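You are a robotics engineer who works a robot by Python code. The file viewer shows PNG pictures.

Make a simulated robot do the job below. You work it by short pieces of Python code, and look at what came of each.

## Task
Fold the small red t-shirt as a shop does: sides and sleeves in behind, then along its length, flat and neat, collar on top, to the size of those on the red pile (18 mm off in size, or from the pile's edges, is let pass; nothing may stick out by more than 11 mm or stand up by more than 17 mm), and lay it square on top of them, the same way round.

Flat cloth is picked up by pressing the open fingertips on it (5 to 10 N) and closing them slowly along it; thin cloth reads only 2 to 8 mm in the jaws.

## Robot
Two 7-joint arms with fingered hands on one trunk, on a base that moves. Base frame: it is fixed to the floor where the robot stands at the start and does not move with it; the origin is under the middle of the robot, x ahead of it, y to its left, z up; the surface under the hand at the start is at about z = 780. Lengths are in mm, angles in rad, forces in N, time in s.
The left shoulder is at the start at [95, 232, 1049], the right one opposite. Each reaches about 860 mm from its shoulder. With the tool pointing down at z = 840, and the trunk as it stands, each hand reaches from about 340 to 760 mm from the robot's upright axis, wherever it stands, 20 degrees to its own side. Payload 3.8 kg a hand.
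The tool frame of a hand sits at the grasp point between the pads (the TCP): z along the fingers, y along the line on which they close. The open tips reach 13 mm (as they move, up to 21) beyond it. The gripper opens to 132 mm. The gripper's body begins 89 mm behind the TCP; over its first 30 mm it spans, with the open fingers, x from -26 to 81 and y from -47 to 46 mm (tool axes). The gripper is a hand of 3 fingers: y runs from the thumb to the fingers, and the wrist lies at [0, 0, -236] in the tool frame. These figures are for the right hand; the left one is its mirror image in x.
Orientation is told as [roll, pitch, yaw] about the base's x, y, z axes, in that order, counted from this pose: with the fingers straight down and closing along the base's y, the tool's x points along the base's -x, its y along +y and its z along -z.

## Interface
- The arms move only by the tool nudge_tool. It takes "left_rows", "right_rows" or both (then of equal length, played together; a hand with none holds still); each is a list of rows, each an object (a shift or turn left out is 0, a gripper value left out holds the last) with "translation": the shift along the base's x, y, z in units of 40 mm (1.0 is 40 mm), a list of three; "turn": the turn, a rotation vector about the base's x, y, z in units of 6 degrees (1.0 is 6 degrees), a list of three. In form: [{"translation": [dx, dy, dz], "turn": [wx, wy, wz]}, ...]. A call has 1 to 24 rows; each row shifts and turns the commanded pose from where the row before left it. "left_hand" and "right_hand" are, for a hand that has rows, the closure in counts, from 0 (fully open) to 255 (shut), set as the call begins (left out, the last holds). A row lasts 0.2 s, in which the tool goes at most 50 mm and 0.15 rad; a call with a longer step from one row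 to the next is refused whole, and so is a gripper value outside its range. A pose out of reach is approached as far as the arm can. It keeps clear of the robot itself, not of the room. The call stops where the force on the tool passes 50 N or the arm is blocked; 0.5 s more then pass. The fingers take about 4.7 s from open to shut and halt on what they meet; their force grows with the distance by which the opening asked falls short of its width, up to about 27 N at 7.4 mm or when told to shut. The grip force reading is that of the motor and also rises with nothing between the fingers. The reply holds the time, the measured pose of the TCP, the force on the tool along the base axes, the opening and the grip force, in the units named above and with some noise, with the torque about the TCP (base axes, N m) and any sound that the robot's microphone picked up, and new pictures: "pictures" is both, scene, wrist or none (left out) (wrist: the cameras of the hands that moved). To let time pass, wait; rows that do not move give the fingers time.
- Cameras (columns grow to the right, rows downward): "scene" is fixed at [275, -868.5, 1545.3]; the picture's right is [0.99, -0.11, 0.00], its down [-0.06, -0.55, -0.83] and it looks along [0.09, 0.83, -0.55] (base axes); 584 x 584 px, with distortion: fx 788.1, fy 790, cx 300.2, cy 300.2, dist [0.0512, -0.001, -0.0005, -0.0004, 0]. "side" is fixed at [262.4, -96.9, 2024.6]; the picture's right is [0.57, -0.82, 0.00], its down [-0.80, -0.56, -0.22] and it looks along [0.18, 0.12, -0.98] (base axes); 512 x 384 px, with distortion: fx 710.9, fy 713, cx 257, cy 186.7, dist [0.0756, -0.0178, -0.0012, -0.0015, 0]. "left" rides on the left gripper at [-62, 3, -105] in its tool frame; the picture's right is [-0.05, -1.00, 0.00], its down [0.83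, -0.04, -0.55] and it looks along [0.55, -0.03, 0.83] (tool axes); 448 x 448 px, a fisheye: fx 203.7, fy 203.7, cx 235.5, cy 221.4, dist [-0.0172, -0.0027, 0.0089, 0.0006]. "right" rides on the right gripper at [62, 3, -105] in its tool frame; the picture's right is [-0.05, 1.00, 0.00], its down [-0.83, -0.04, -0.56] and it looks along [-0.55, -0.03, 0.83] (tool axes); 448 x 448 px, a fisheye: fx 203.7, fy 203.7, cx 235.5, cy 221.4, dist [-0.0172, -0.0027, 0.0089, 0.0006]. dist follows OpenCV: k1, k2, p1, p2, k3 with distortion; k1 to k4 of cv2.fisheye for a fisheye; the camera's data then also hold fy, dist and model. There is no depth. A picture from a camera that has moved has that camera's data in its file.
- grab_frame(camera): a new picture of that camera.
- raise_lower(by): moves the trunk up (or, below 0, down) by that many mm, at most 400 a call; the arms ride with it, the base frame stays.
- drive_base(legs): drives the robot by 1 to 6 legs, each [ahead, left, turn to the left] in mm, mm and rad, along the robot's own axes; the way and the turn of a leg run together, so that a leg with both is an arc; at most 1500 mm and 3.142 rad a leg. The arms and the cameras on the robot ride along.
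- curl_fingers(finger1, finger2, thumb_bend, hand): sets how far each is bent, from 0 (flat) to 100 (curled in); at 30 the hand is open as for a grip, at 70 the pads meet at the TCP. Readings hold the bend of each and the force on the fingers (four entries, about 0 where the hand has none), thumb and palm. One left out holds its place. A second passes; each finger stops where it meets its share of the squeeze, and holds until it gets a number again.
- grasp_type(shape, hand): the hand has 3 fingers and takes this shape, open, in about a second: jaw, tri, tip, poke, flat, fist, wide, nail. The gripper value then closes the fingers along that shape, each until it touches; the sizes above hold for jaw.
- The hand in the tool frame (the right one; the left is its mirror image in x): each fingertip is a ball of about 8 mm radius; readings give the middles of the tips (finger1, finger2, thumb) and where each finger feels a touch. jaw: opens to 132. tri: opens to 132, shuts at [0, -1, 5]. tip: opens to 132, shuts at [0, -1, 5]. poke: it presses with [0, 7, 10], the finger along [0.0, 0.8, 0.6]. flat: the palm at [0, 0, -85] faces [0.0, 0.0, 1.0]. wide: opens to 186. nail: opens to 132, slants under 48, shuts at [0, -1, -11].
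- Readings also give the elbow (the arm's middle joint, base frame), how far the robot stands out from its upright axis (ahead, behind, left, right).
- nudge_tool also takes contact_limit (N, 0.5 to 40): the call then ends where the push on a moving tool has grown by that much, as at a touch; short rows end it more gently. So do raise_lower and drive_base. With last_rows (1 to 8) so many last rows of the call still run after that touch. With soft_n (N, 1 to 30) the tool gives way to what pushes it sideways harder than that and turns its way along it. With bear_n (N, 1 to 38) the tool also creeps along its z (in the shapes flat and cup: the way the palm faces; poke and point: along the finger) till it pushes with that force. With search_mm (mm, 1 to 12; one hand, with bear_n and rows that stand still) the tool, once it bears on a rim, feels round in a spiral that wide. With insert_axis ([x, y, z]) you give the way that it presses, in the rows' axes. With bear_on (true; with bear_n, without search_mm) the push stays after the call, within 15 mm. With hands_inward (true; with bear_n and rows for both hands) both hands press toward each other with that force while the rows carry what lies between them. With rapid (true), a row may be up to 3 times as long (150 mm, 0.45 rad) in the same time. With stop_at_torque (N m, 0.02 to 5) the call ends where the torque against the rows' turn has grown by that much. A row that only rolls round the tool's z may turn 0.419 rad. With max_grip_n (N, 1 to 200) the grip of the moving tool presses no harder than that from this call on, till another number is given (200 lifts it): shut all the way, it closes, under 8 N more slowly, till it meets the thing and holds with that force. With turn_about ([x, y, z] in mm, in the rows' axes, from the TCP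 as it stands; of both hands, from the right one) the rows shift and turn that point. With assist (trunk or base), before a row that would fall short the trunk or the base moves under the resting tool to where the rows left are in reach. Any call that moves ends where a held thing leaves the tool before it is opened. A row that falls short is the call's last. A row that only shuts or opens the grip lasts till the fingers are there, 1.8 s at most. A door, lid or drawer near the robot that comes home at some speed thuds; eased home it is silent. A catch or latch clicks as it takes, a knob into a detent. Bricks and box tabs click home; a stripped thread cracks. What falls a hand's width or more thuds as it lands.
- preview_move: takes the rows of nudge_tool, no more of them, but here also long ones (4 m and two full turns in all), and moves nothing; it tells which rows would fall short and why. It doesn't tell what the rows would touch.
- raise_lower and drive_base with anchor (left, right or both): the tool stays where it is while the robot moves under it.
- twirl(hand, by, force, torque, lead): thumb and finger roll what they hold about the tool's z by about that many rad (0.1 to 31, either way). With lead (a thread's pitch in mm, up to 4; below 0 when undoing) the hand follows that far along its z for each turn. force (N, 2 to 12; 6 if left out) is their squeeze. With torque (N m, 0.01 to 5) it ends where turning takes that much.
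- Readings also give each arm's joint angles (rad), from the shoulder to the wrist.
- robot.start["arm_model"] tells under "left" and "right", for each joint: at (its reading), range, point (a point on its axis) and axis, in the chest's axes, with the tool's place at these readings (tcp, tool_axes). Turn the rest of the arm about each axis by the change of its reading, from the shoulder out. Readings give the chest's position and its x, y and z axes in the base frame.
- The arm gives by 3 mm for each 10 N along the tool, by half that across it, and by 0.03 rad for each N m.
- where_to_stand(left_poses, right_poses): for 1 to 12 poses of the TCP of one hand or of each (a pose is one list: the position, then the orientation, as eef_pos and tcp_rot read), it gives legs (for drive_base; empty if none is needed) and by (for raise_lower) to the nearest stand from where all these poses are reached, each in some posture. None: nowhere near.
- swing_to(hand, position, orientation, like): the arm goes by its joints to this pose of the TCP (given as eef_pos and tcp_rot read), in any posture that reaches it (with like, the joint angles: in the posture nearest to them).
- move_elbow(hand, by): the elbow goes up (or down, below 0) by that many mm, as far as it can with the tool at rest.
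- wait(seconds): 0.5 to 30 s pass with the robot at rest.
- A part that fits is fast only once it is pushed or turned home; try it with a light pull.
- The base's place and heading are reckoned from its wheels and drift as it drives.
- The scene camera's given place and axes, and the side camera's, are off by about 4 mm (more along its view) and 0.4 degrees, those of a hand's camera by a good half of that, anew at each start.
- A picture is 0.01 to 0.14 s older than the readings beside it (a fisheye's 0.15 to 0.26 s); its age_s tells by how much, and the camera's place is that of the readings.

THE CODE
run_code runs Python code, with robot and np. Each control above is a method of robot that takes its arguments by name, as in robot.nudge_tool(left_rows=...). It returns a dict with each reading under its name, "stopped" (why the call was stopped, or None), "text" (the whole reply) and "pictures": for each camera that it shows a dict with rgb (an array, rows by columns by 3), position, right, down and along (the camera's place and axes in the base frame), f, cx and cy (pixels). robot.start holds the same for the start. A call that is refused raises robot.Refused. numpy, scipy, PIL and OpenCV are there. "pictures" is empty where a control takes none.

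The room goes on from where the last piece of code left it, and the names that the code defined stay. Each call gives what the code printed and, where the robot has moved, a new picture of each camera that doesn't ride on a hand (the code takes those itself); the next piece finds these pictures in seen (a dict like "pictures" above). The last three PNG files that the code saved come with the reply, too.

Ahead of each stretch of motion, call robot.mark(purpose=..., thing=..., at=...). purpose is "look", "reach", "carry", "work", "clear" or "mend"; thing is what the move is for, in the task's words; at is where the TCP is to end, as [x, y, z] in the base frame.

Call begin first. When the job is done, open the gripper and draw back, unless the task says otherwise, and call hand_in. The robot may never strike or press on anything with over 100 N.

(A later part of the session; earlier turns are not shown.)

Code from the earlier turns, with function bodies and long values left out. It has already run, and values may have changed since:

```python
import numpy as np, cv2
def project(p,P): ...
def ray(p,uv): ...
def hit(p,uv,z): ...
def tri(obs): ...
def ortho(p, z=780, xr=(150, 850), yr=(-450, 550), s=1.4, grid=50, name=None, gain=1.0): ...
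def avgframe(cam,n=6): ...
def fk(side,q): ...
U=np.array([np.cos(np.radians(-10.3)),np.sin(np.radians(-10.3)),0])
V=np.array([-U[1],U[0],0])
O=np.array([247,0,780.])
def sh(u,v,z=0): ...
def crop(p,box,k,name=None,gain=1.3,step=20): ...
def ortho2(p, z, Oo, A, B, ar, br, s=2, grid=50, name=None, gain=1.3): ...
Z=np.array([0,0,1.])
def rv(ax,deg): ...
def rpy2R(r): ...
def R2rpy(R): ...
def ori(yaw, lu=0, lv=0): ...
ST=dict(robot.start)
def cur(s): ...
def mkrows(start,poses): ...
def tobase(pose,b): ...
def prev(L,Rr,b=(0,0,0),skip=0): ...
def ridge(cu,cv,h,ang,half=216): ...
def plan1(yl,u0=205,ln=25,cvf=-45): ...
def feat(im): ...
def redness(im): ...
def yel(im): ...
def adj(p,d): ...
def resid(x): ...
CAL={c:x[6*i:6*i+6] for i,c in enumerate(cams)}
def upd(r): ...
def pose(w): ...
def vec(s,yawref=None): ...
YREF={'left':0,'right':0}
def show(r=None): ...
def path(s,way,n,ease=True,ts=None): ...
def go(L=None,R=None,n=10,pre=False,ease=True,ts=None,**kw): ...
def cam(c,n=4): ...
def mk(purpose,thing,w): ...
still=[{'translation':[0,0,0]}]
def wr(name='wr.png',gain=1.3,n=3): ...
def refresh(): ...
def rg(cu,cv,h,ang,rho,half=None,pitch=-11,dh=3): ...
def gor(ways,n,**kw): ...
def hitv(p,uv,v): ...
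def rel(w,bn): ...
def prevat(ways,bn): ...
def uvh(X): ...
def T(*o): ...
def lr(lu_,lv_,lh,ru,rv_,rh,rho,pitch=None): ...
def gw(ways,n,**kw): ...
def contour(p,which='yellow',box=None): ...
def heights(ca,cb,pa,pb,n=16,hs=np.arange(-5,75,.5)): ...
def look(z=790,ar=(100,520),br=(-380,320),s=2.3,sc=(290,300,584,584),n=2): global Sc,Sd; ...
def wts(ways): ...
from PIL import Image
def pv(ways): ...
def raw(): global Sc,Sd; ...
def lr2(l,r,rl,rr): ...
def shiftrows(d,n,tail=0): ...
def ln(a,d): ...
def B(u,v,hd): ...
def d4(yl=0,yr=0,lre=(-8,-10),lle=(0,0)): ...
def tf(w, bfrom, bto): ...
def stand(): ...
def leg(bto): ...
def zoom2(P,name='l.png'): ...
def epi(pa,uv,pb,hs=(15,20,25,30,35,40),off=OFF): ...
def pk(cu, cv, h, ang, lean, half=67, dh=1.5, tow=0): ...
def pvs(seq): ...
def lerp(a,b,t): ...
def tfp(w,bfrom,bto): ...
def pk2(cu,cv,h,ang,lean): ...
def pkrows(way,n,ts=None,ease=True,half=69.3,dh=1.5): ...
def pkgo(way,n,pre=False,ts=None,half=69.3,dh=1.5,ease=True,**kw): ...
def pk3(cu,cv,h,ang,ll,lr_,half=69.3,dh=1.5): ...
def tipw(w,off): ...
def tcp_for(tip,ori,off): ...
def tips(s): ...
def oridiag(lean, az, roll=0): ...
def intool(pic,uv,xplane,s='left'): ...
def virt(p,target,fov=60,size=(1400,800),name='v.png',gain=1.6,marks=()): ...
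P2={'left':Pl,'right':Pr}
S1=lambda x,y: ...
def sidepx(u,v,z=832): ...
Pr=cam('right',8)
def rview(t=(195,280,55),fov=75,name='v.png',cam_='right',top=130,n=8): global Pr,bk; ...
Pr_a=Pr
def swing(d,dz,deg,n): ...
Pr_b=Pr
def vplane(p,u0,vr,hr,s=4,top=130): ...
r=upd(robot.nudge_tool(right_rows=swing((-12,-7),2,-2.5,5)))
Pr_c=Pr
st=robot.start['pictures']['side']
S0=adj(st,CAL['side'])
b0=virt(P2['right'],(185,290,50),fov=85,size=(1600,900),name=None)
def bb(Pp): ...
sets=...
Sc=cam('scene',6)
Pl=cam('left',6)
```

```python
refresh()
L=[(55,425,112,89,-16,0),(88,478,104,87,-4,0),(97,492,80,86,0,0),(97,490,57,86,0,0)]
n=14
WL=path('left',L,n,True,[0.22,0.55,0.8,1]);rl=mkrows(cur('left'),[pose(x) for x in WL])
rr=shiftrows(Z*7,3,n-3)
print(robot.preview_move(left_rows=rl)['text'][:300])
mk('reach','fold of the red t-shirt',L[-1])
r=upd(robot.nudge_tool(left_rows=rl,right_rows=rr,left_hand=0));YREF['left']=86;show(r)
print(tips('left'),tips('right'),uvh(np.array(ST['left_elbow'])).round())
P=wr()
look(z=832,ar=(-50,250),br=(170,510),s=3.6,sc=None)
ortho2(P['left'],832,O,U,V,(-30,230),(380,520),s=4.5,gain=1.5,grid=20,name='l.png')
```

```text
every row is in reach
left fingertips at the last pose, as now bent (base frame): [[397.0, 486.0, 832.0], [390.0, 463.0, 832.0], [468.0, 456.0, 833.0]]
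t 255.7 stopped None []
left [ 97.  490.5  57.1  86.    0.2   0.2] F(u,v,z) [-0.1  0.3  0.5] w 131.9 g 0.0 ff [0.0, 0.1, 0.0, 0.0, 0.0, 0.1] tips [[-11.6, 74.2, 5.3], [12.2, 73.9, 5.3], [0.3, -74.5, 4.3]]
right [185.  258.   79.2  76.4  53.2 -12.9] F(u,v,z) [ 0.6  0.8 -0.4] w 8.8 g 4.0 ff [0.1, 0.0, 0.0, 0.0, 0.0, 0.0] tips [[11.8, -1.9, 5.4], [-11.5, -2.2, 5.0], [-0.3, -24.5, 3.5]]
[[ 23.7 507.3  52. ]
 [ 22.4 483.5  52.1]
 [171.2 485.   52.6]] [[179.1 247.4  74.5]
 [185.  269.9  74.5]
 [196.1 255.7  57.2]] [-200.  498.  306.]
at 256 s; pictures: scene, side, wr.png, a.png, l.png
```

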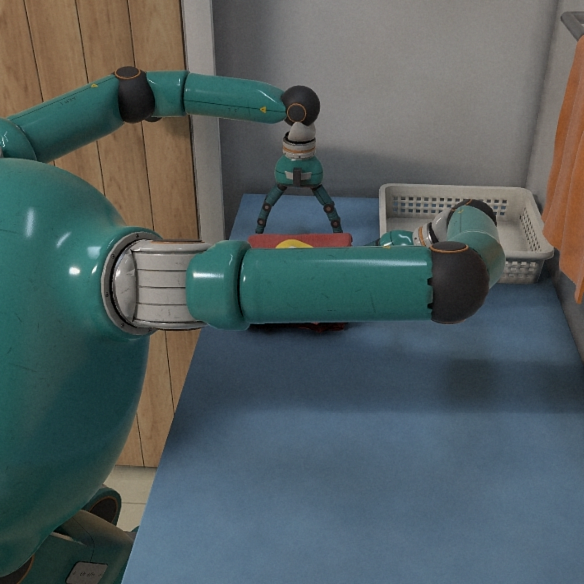

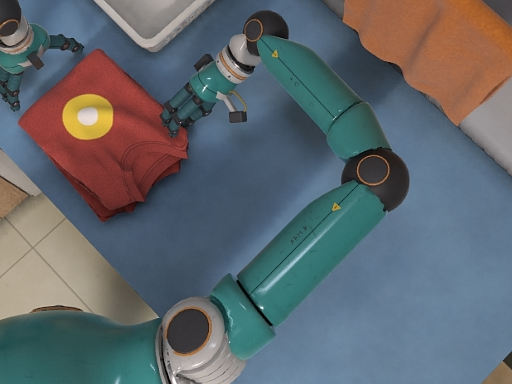

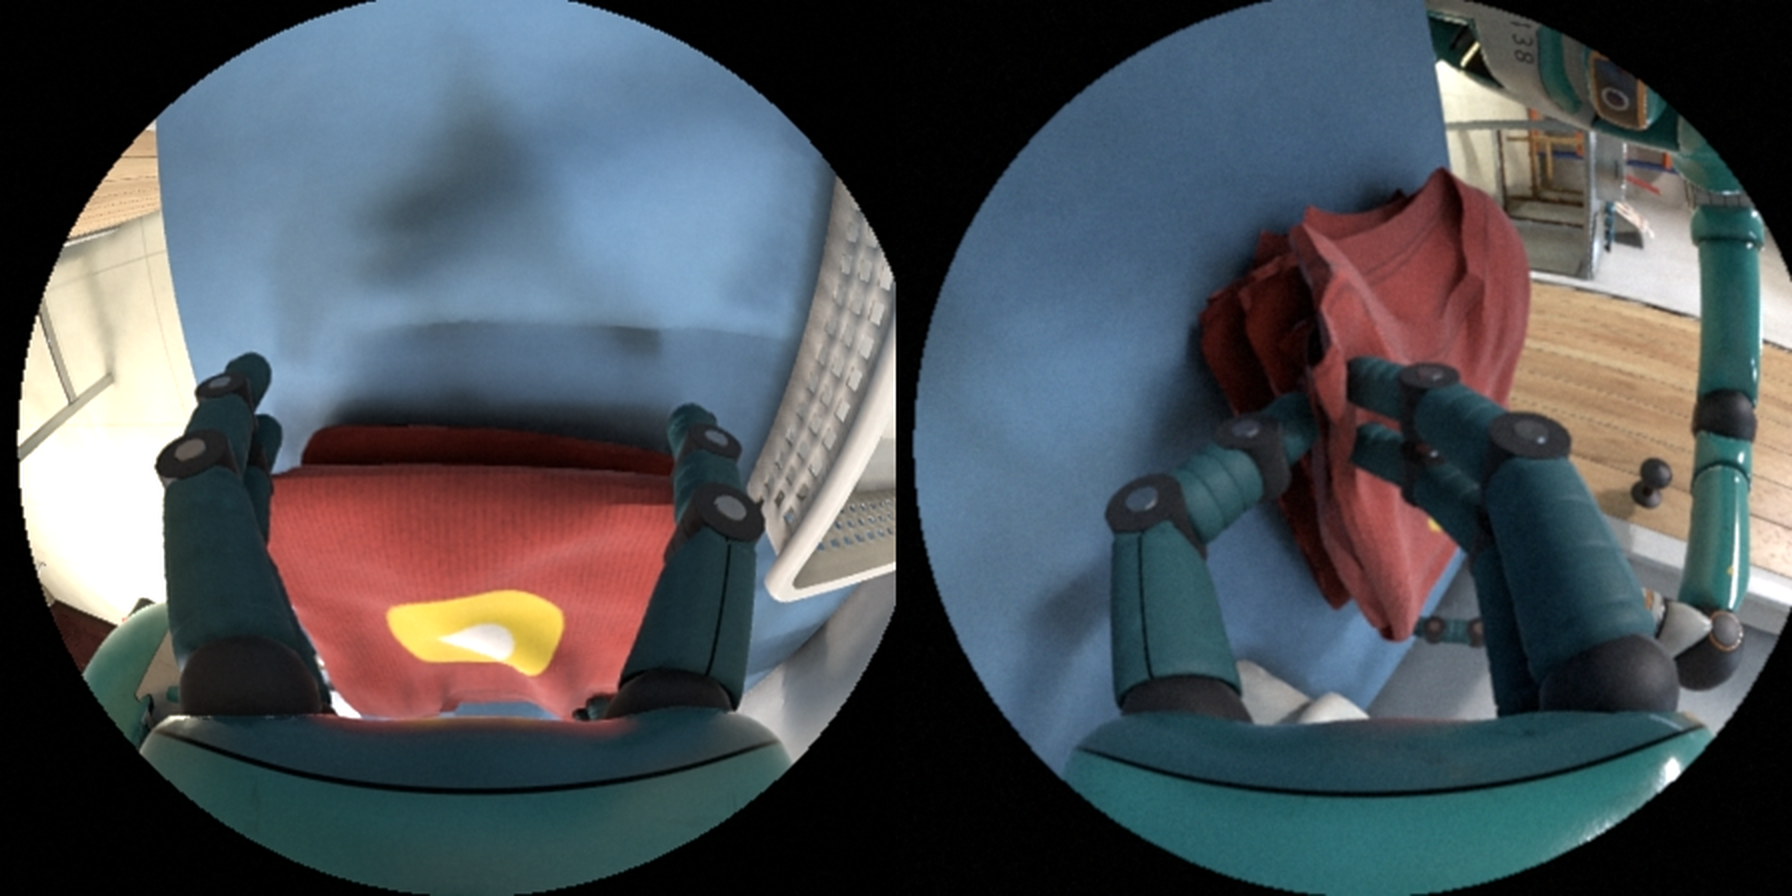

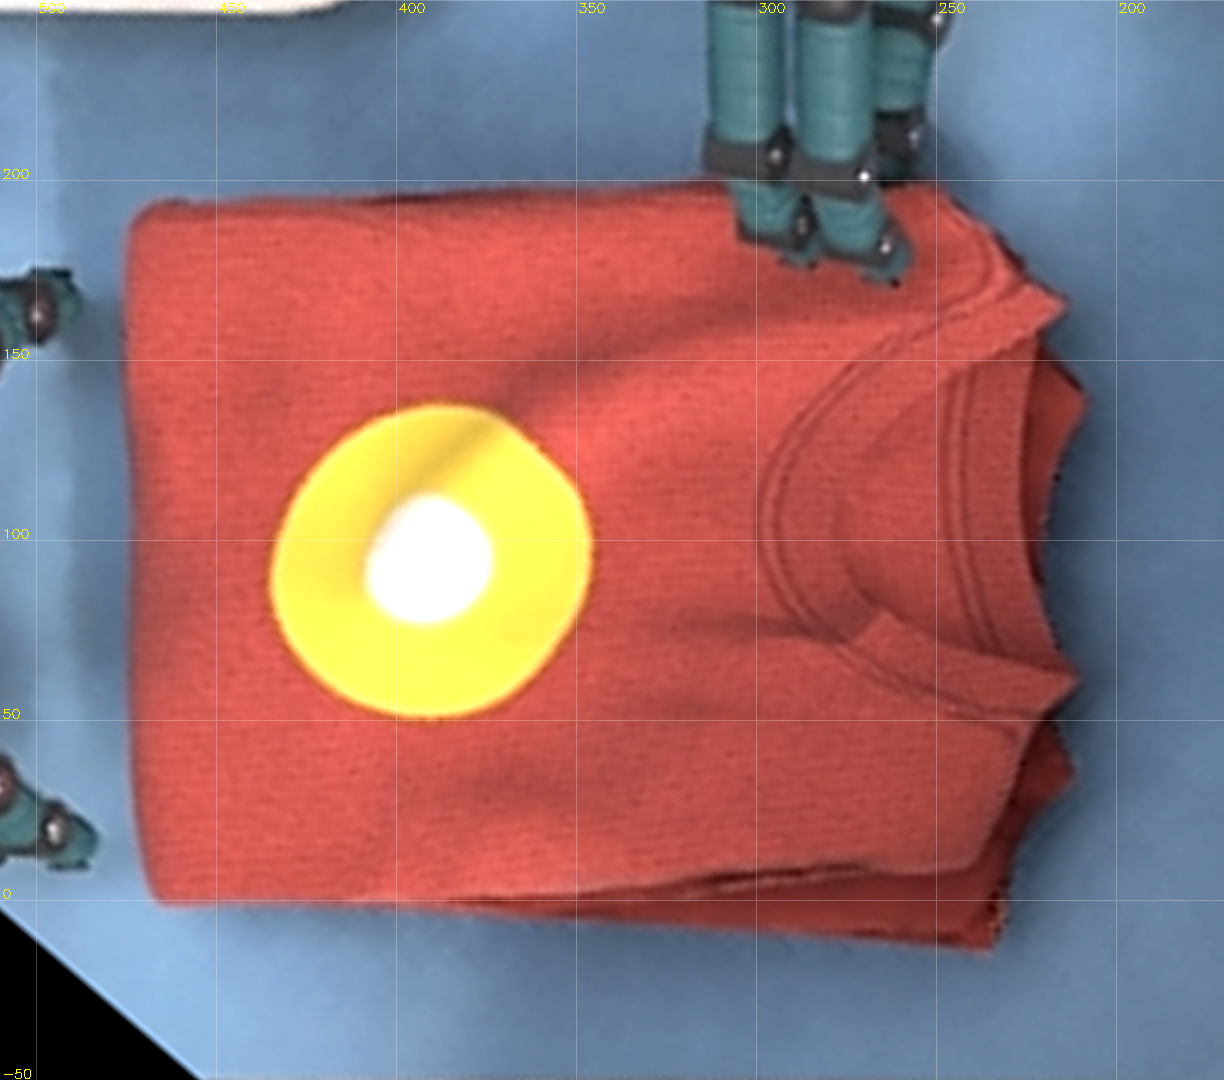

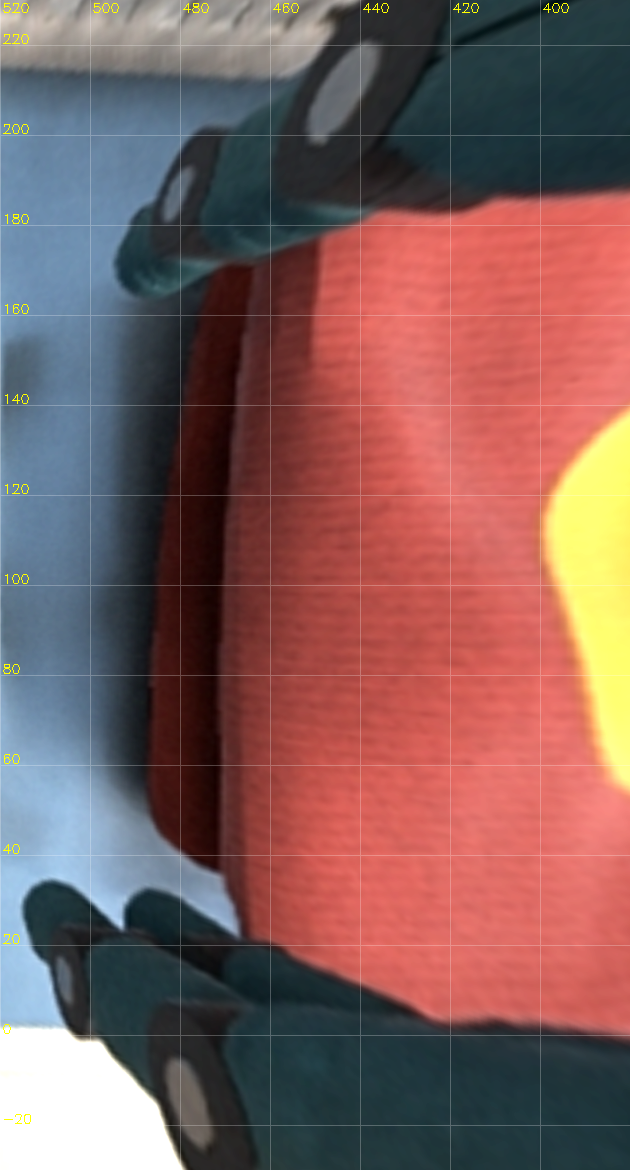

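```python
mk('work','folded red t-shirt, slid square on the pile',(97,463,56))
r=upd(robot.nudge_tool(left_rows=swing((0,-15),-1,-1,3)+swing((0,-12),0,-2,5),right_rows=still*3+swing((-7,-13),0,-2,5)));show(r)
print(tips('left'),tips('right'))
rview(t=(170,280,55),fov=85);Pr_d=Pr
look(z=832,ar=(-50,250),br=(170,510),s=3.6,sc=None)
Pl=cam('left',4);virt(Pl,(95,440,50),fov=110,size=(1300,700),gain=1.6,name='l.png')
```

```text
t 257.6 stopped None []
left [ 97.3 463.1  56.2  83.3   0.2   0.1] F(u,v,z) [-0.   0.6  0.5] w 131.9 g 0.1 ff [0.1, 0.1, 0.0, 0.1, 0.0, 0.1] tips [[-11.6, 74.2, 5.3], [12.2, 73.9, 5.3], [0.3, -74.5, 4.3]]
right [178.3 245.4  79.4  74.4  52.9 -15. ] F(u,v,z) [ 0.3  1.1 -0.4] w 8.8 g 4.3 ff [0.0, 0.1, 0.1, 0.0, 0.0, 0.0] tips [[11.8, -1.9, 5.4], [-11.5, -2.2, 5.0], [-0.3, -24.5, 3.5]]
[[ 24.9 483.2  51.2]
 [ 22.4 459.6  51.2]
 [171.2 454.1  51.6]] [[171.9 235.   74.7]
 [178.7 257.3  74.8]
 [189.1 242.7  57.3]]
at 258 s; pictures: scene, side, v.png, a.png, l.png
```

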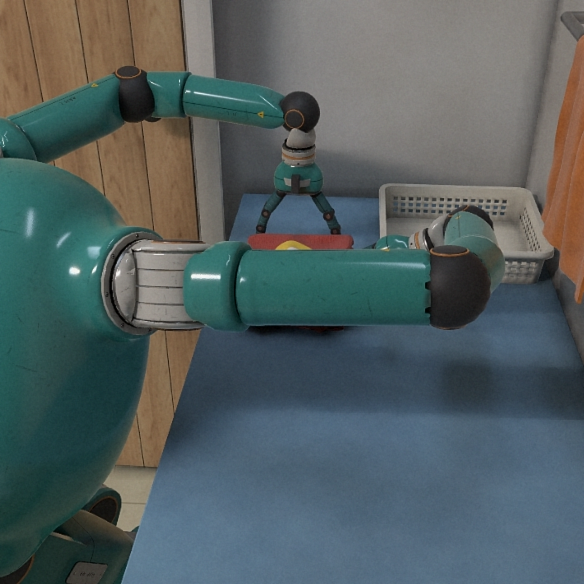

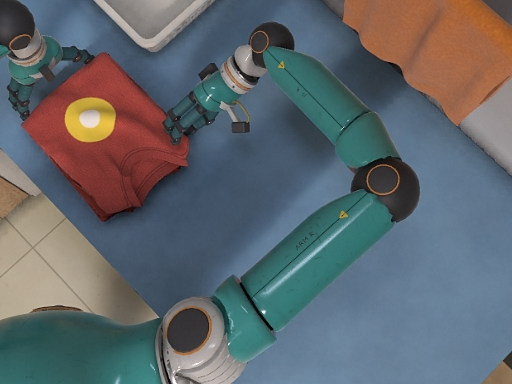

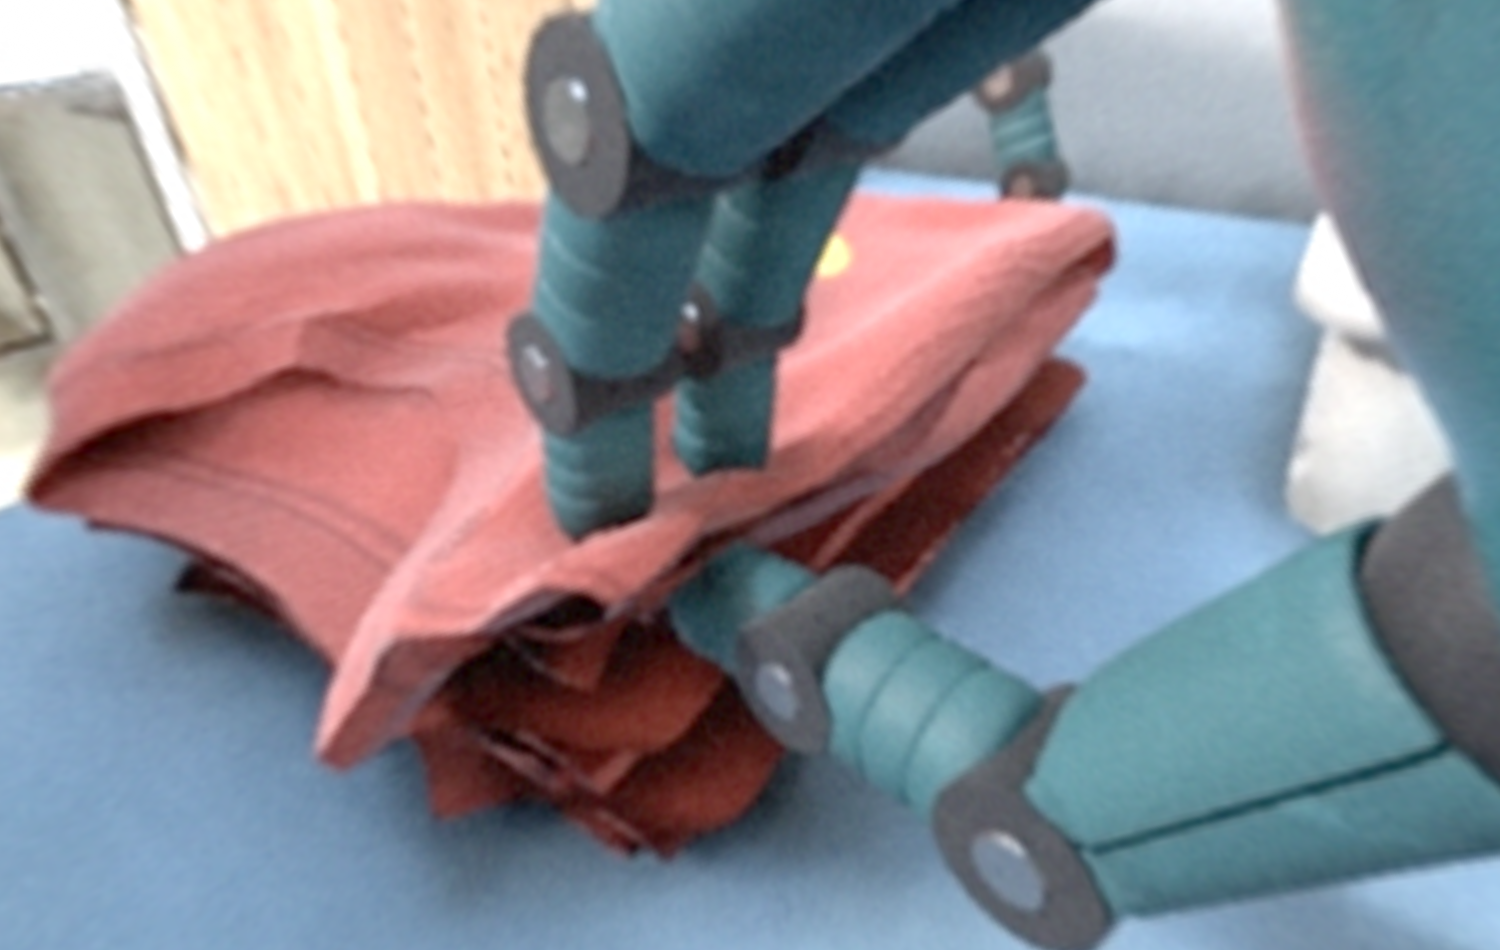

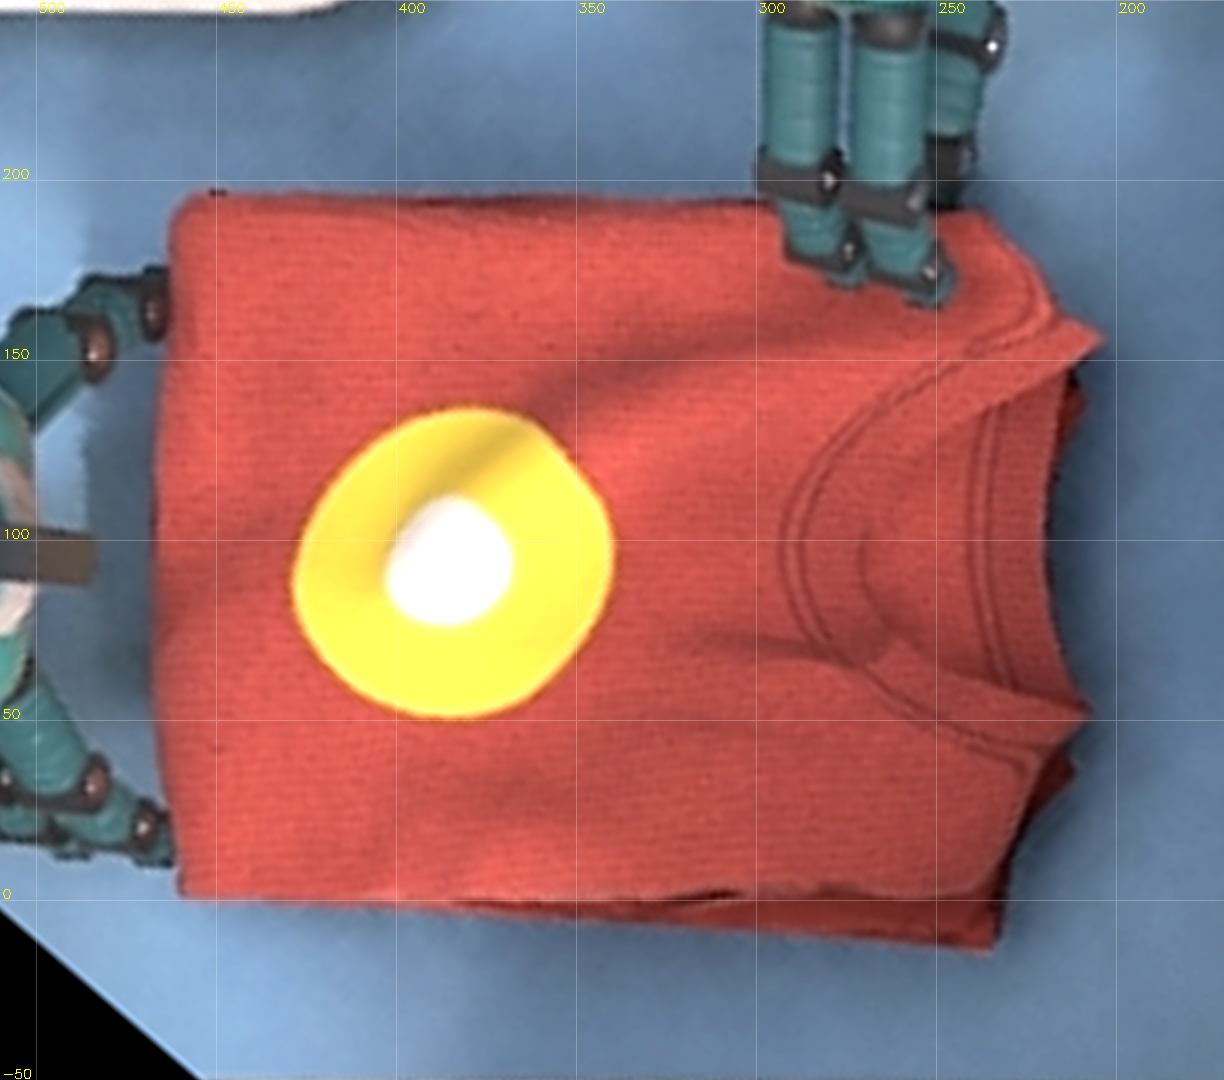

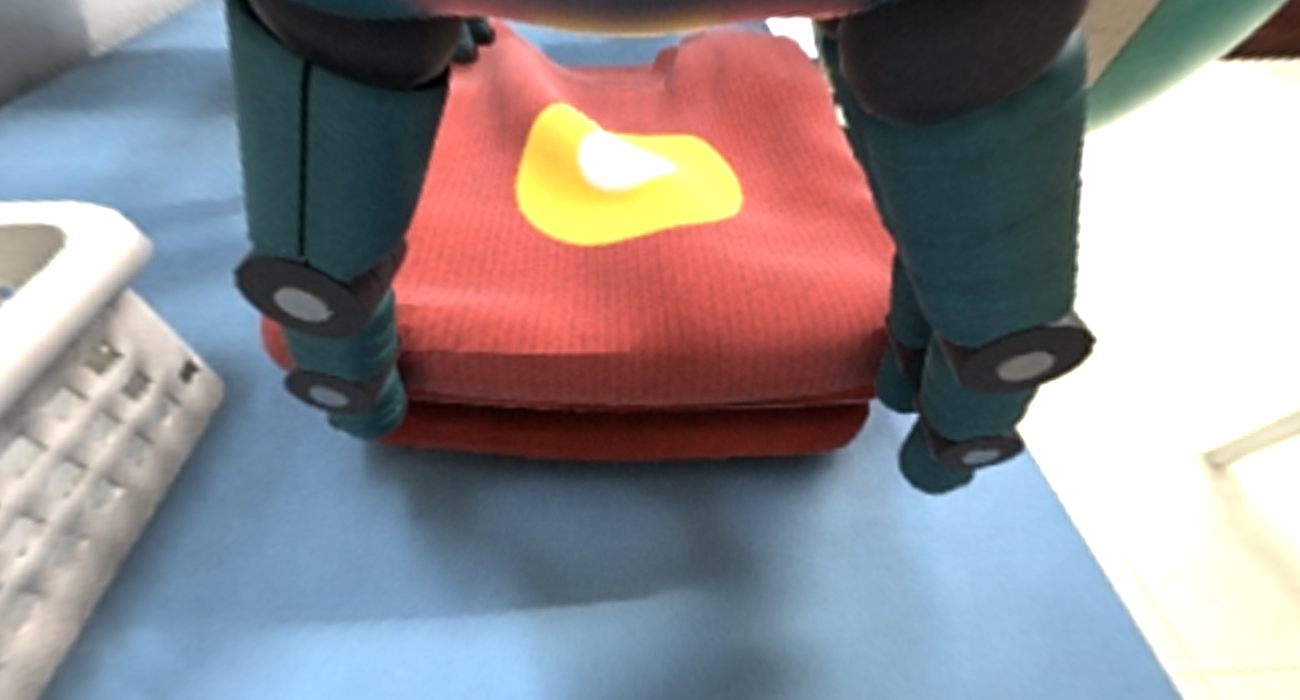

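```python
r=upd(robot.nudge_tool(left_rows=swing((0,-13),0,-1.3,5),right_rows=swing((-6,-12),0,-1.5,5)));show(r)
print(tips('left'),tips('right'))
rview(t=(170,280,55),fov=85);Pr_e=Pr
look(z=832,ar=(-50,250),br=(170,510),s=3.6,sc=None)
Pl=cam('left',4);virt(Pl,(95,440,50),fov=110,size=(1300,700),gain=1.6,name='l.png')
```

```text
t 259.1 stopped None []
left [ 97.  450.3  56.1  81.7   0.2  -0. ] F(u,v,z) [0.1 0.7 0.8] w 131.9 g 0.0 ff [0.1, 0.1, 0.1, 0.1, 0.3, 0.0] tips [[-11.6, 74.2, 5.3], [12.2, 73.9, 5.3], [-0.1, -76.2, 3.8]]
right [172.2 232.8  79.4  72.9  52.5 -16.3] F(u,v,z) [ 0.3  1.1 -0.3] w 8.8 g 4.1 ff [0.0, 0.0, 0.0, 0.0, 0.0, 0.1] tips [[11.8, -1.9, 5.4], [-11.5, -2.2, 5.0], [-0.3, -24.5, 3.5]]
[[ 25.3 472.5  51. ]
 [ 22.1 448.9  51. ]
 [172.5 439.4  52.1]] [[165.6 222.6  74.7]
 [172.9 244.7  74.8]
 [183.  229.9  57.3]]
at 259 s; pictures: scene, side, v.png, a.png, l.png
```

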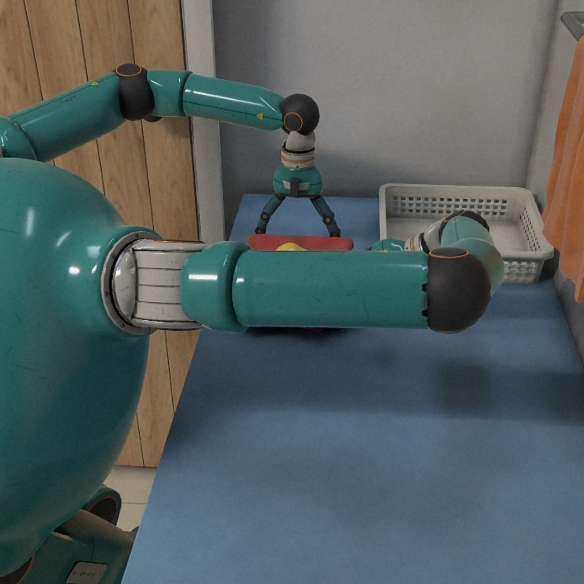

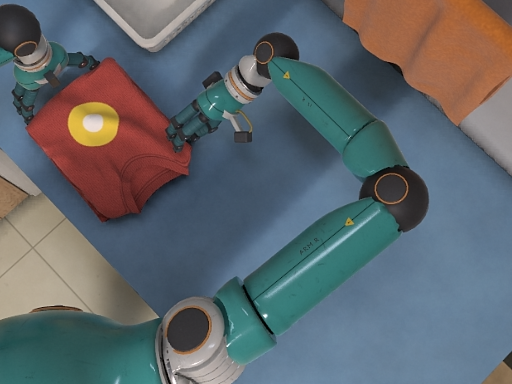

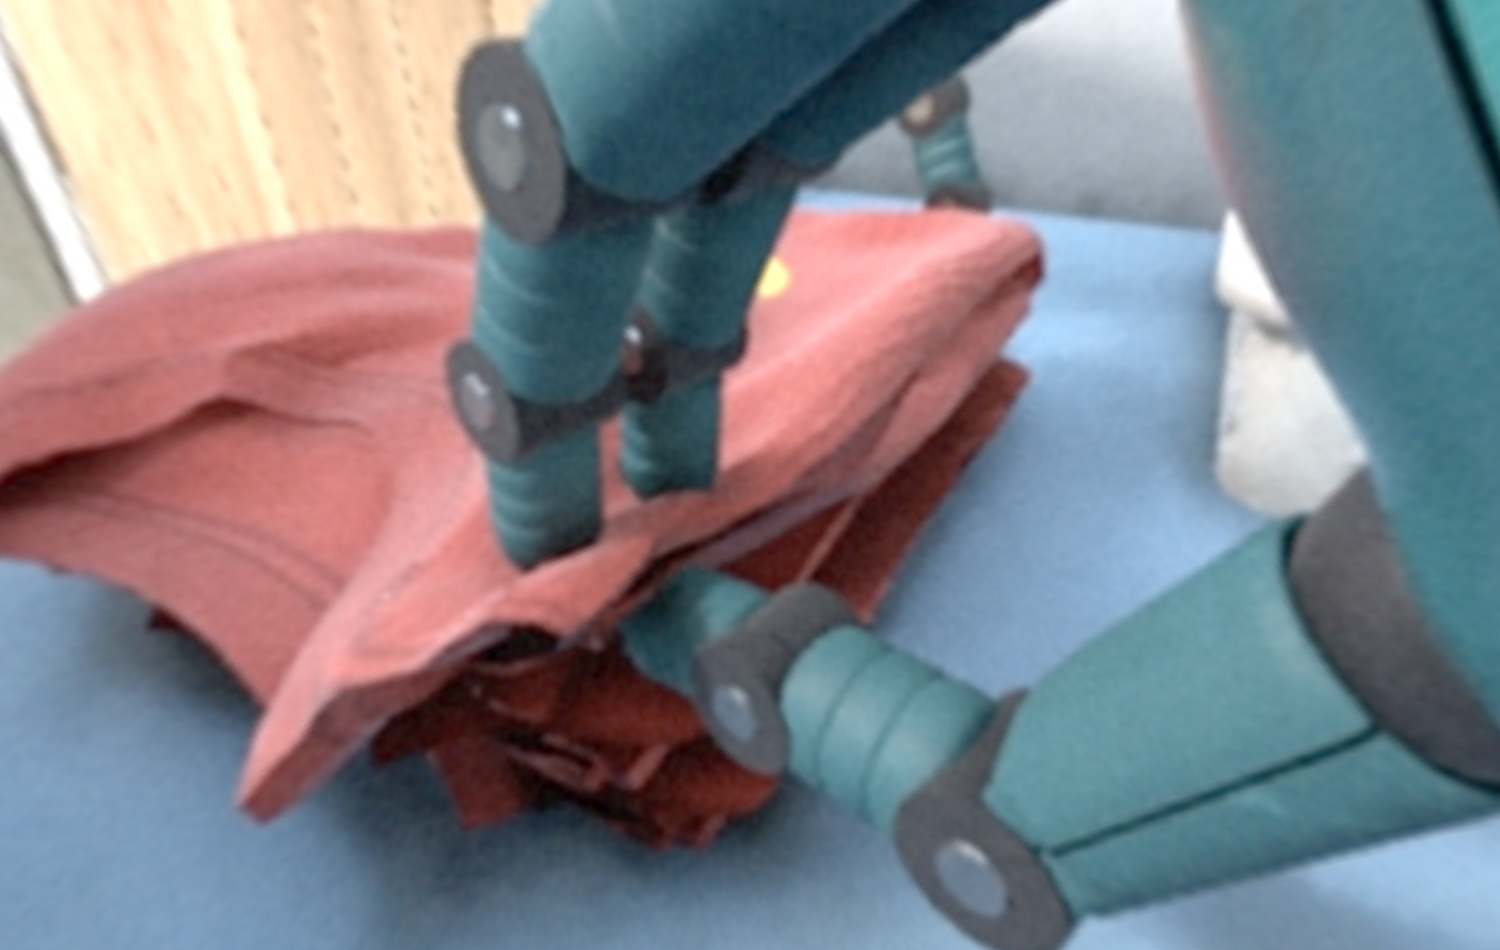

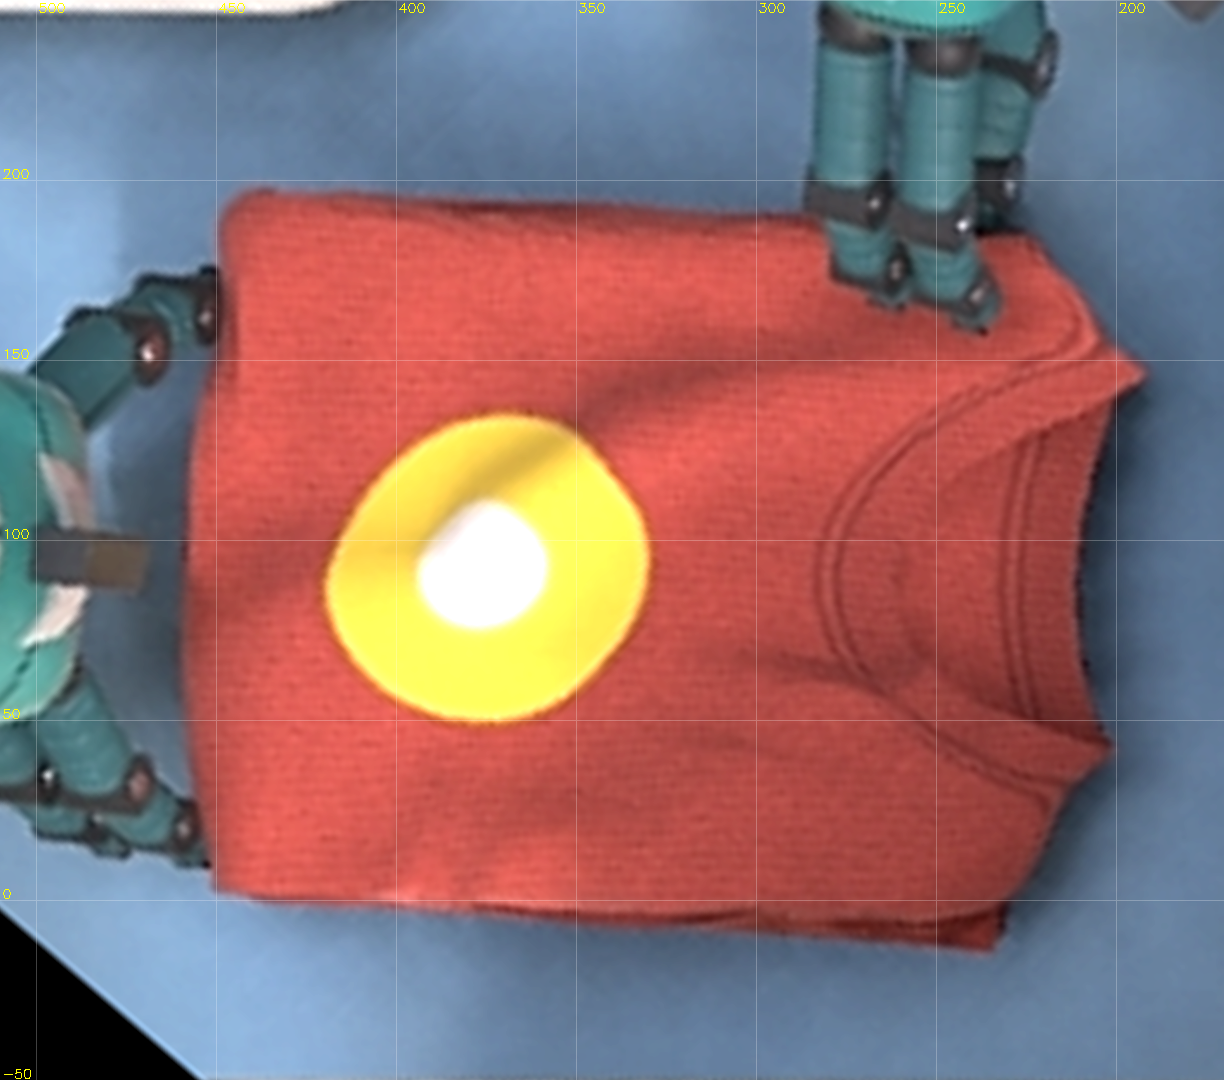

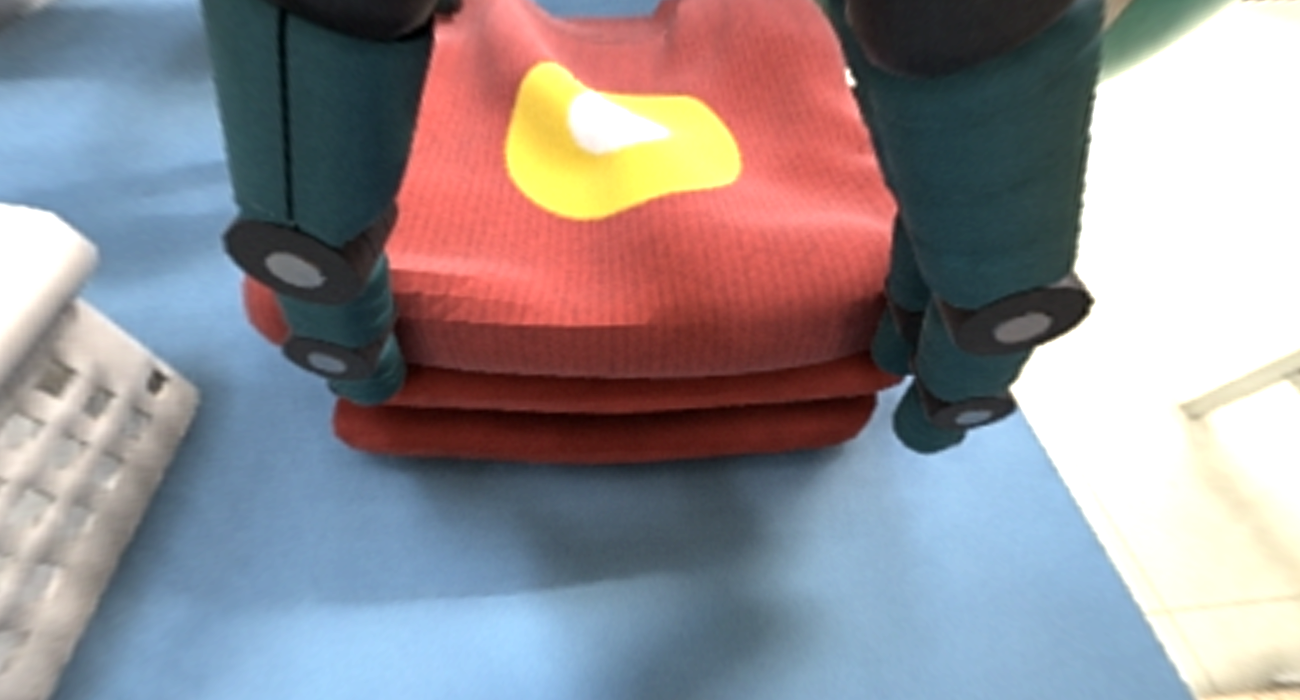

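```python
refresh()
F2=(0,23,5);oL=(87,-45,0)
L=[(96,460,72,82,0,0),(70,430,122,84,-10,0),tcp_for((-22,320,104),(86,-34,0),F2),tcp_for((-24,264,76),oL,F2),tcp_for((-20,262,58),oL,F2)]
n=18;ts=[0.1,0.3,0.62,0.85,1]
WL=path('left',L,n,True,ts);rl=mkrows(cur('left'),[pose(x) for x in WL])
print(robot.preview_move(left_rows=rl)['text'][:300],max(np.linalg.norm(x['turn']) for x in rl)*6,max(np.linalg.norm(x['translation']) for x in rl)*40)
for i,x in enumerate(WL):
    t=(i+1)*0.2;wd=max(30,132-28*max(0,t-0.2));y=wd/2+8
    print(i,round(wd),tipw(x,(12,y,5)).round(),tipw(x,(0,-y,4)).round())
```

```text
left hand would fall short: row 13, 14 (row 13: joint 4 at its end (1 is at the shoulder); short by 18.0 mm and 0.052 rad; the last pose is in reach with the trunk moved by 50.0 mm; with assist the robot looks for a place from which the rows are in reach)
left fingertips at the last pose, as now ben 5.0665324760181445 30.45205434895756
0 132 [ 22. 452.  55.] [170. 443.  55.]
1 126 [ 24. 457.  62.] [167. 449.  63.]
2 121 [ 25. 456.  75.] [162. 449.  77.]
3 115 [ 21. 447.  91.] [152. 443. 100.]
4 110 [ 15. 434. 104.] [140. 432. 121.]
5 104 [  8. 420. 105.] [126. 420. 130.]
6 98 [ -3. 402. 102.] [108. 403. 133.]
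7 93 [-16. 378.  98.] [ 86. 381. 137.]
8 87 [-30. 354.  95.] [ 64. 357. 140.]
9 82 [-39. 329.  92.] [ 45. 334. 142.]
10 76 [-42. 309.  91.] [ 34. 315. 143.]
11 70 [-40. 290.  87.] [ 28. 296. 141.]
12 65 [-37. 271.  79.] [ 23. 278. 134.]
13 59 [-35. 257.  71.] [ 19. 265. 125.]
14 54 [-33. 252.  65.] [ 16. 261. 116.]
15 48 [-30. 251.  60.] [ 15. 260. 106.]
16 42 [-26. 250.  56.] [ 15. 259.  99.]
17 37 [-23. 250.  55.] [ 14. 259.  94.]
at 259 s; pictures: scene, side
```

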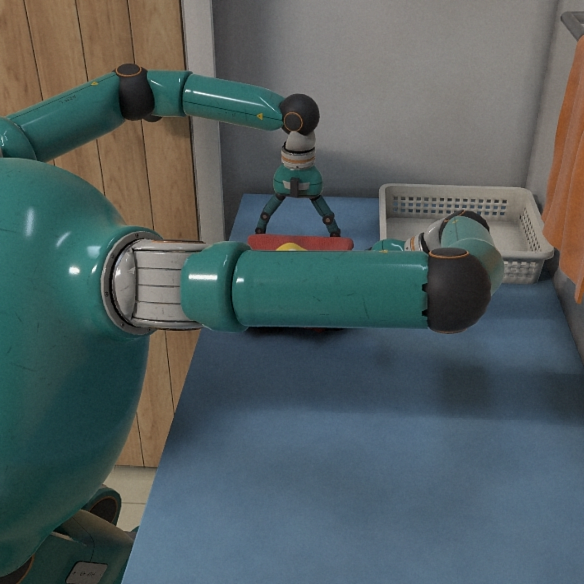

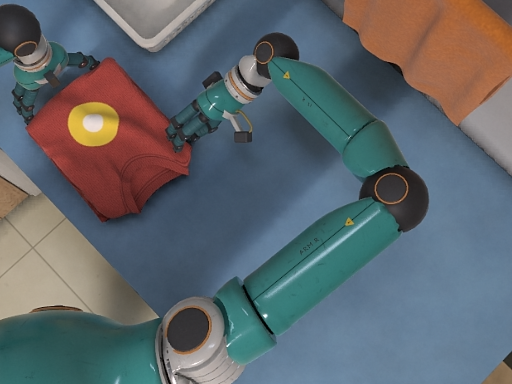

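```python
oL=(87,-35,0)
L=[(96,463,72,82,0,0),(70,432,122,84,-8,0),tcp_for((-18,320,104),(86,-28,0),F2),tcp_for((-20,265,77),oL,F2),tcp_for((-17,262,59),oL,F2)]
n=19
WL=path('left',L,n,True,ts);rl=mkrows(cur('left'),[pose(x) for x in WL])
tx=robot.preview_move(left_rows=rl)['text'];print(tx[:300])
if tx.startswith('every'):
    mk('reach','near shoulder of the red t-shirt',L[-1])
    r=upd(robot.nudge_tool(left_rows=rl,left_hand=194));YREF['left']=87;show(r)
    print(tips('left'),tips('right'),uvh(np.array(ST['left_elbow'])).round())
    P=wr()
    look(z=832,ar=(-50,250),br=(170,510),s=3.6,sc=None)
    virt(P['left'],(10,280,55),fov=90,size=(1400,900),gain=1.6,name='l.png')
```

```text
every row is in reach
left fingertips at the last pose, as now bent (base frame): [[239.0, 284.0, 810.0], [234.0, 260.0, 809.0], [355.0, 243.0, 896.0]]
t 263.5 stopped None []
left [ -1.6 262.   76.2  86.9 -35.   -0. ] F(u,v,z) [-0.3  0.3  0.5] w 32.5 g 0.1 ff [0.1, 0.1, 0.1, 0.0, 0.0, 0.0] tips [[-12.0, 23.9, 5.2], [12.3, 24.3, 5.2], [0.1, -25.1, 3.9]]
right [172.2 232.9  79.5  72.8  52.5 -16.3] F(u,v,z) [ 0.3  0.9 -0.3] w 8.8 g 4.0 ff [0.0, 0.0, 0.1, 0.0, 0.0, 0.1] tips [[11.8, -1.9, 5.4], [-11.5, -2.2, 5.0], [-0.3, -24.5, 3.5]]
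[[-17.6 275.3  58.6]
 [-19.  251.1  57.6]
 [ 21.2 260.6  87.4]] [[165.6 222.7  74.8]
 [172.9 244.8  74.8]
 [183.  229.9  57.4]] [-258.  531.  319.]
at 264 s; pictures: scene, side, wr.png, a.png, l.png
```

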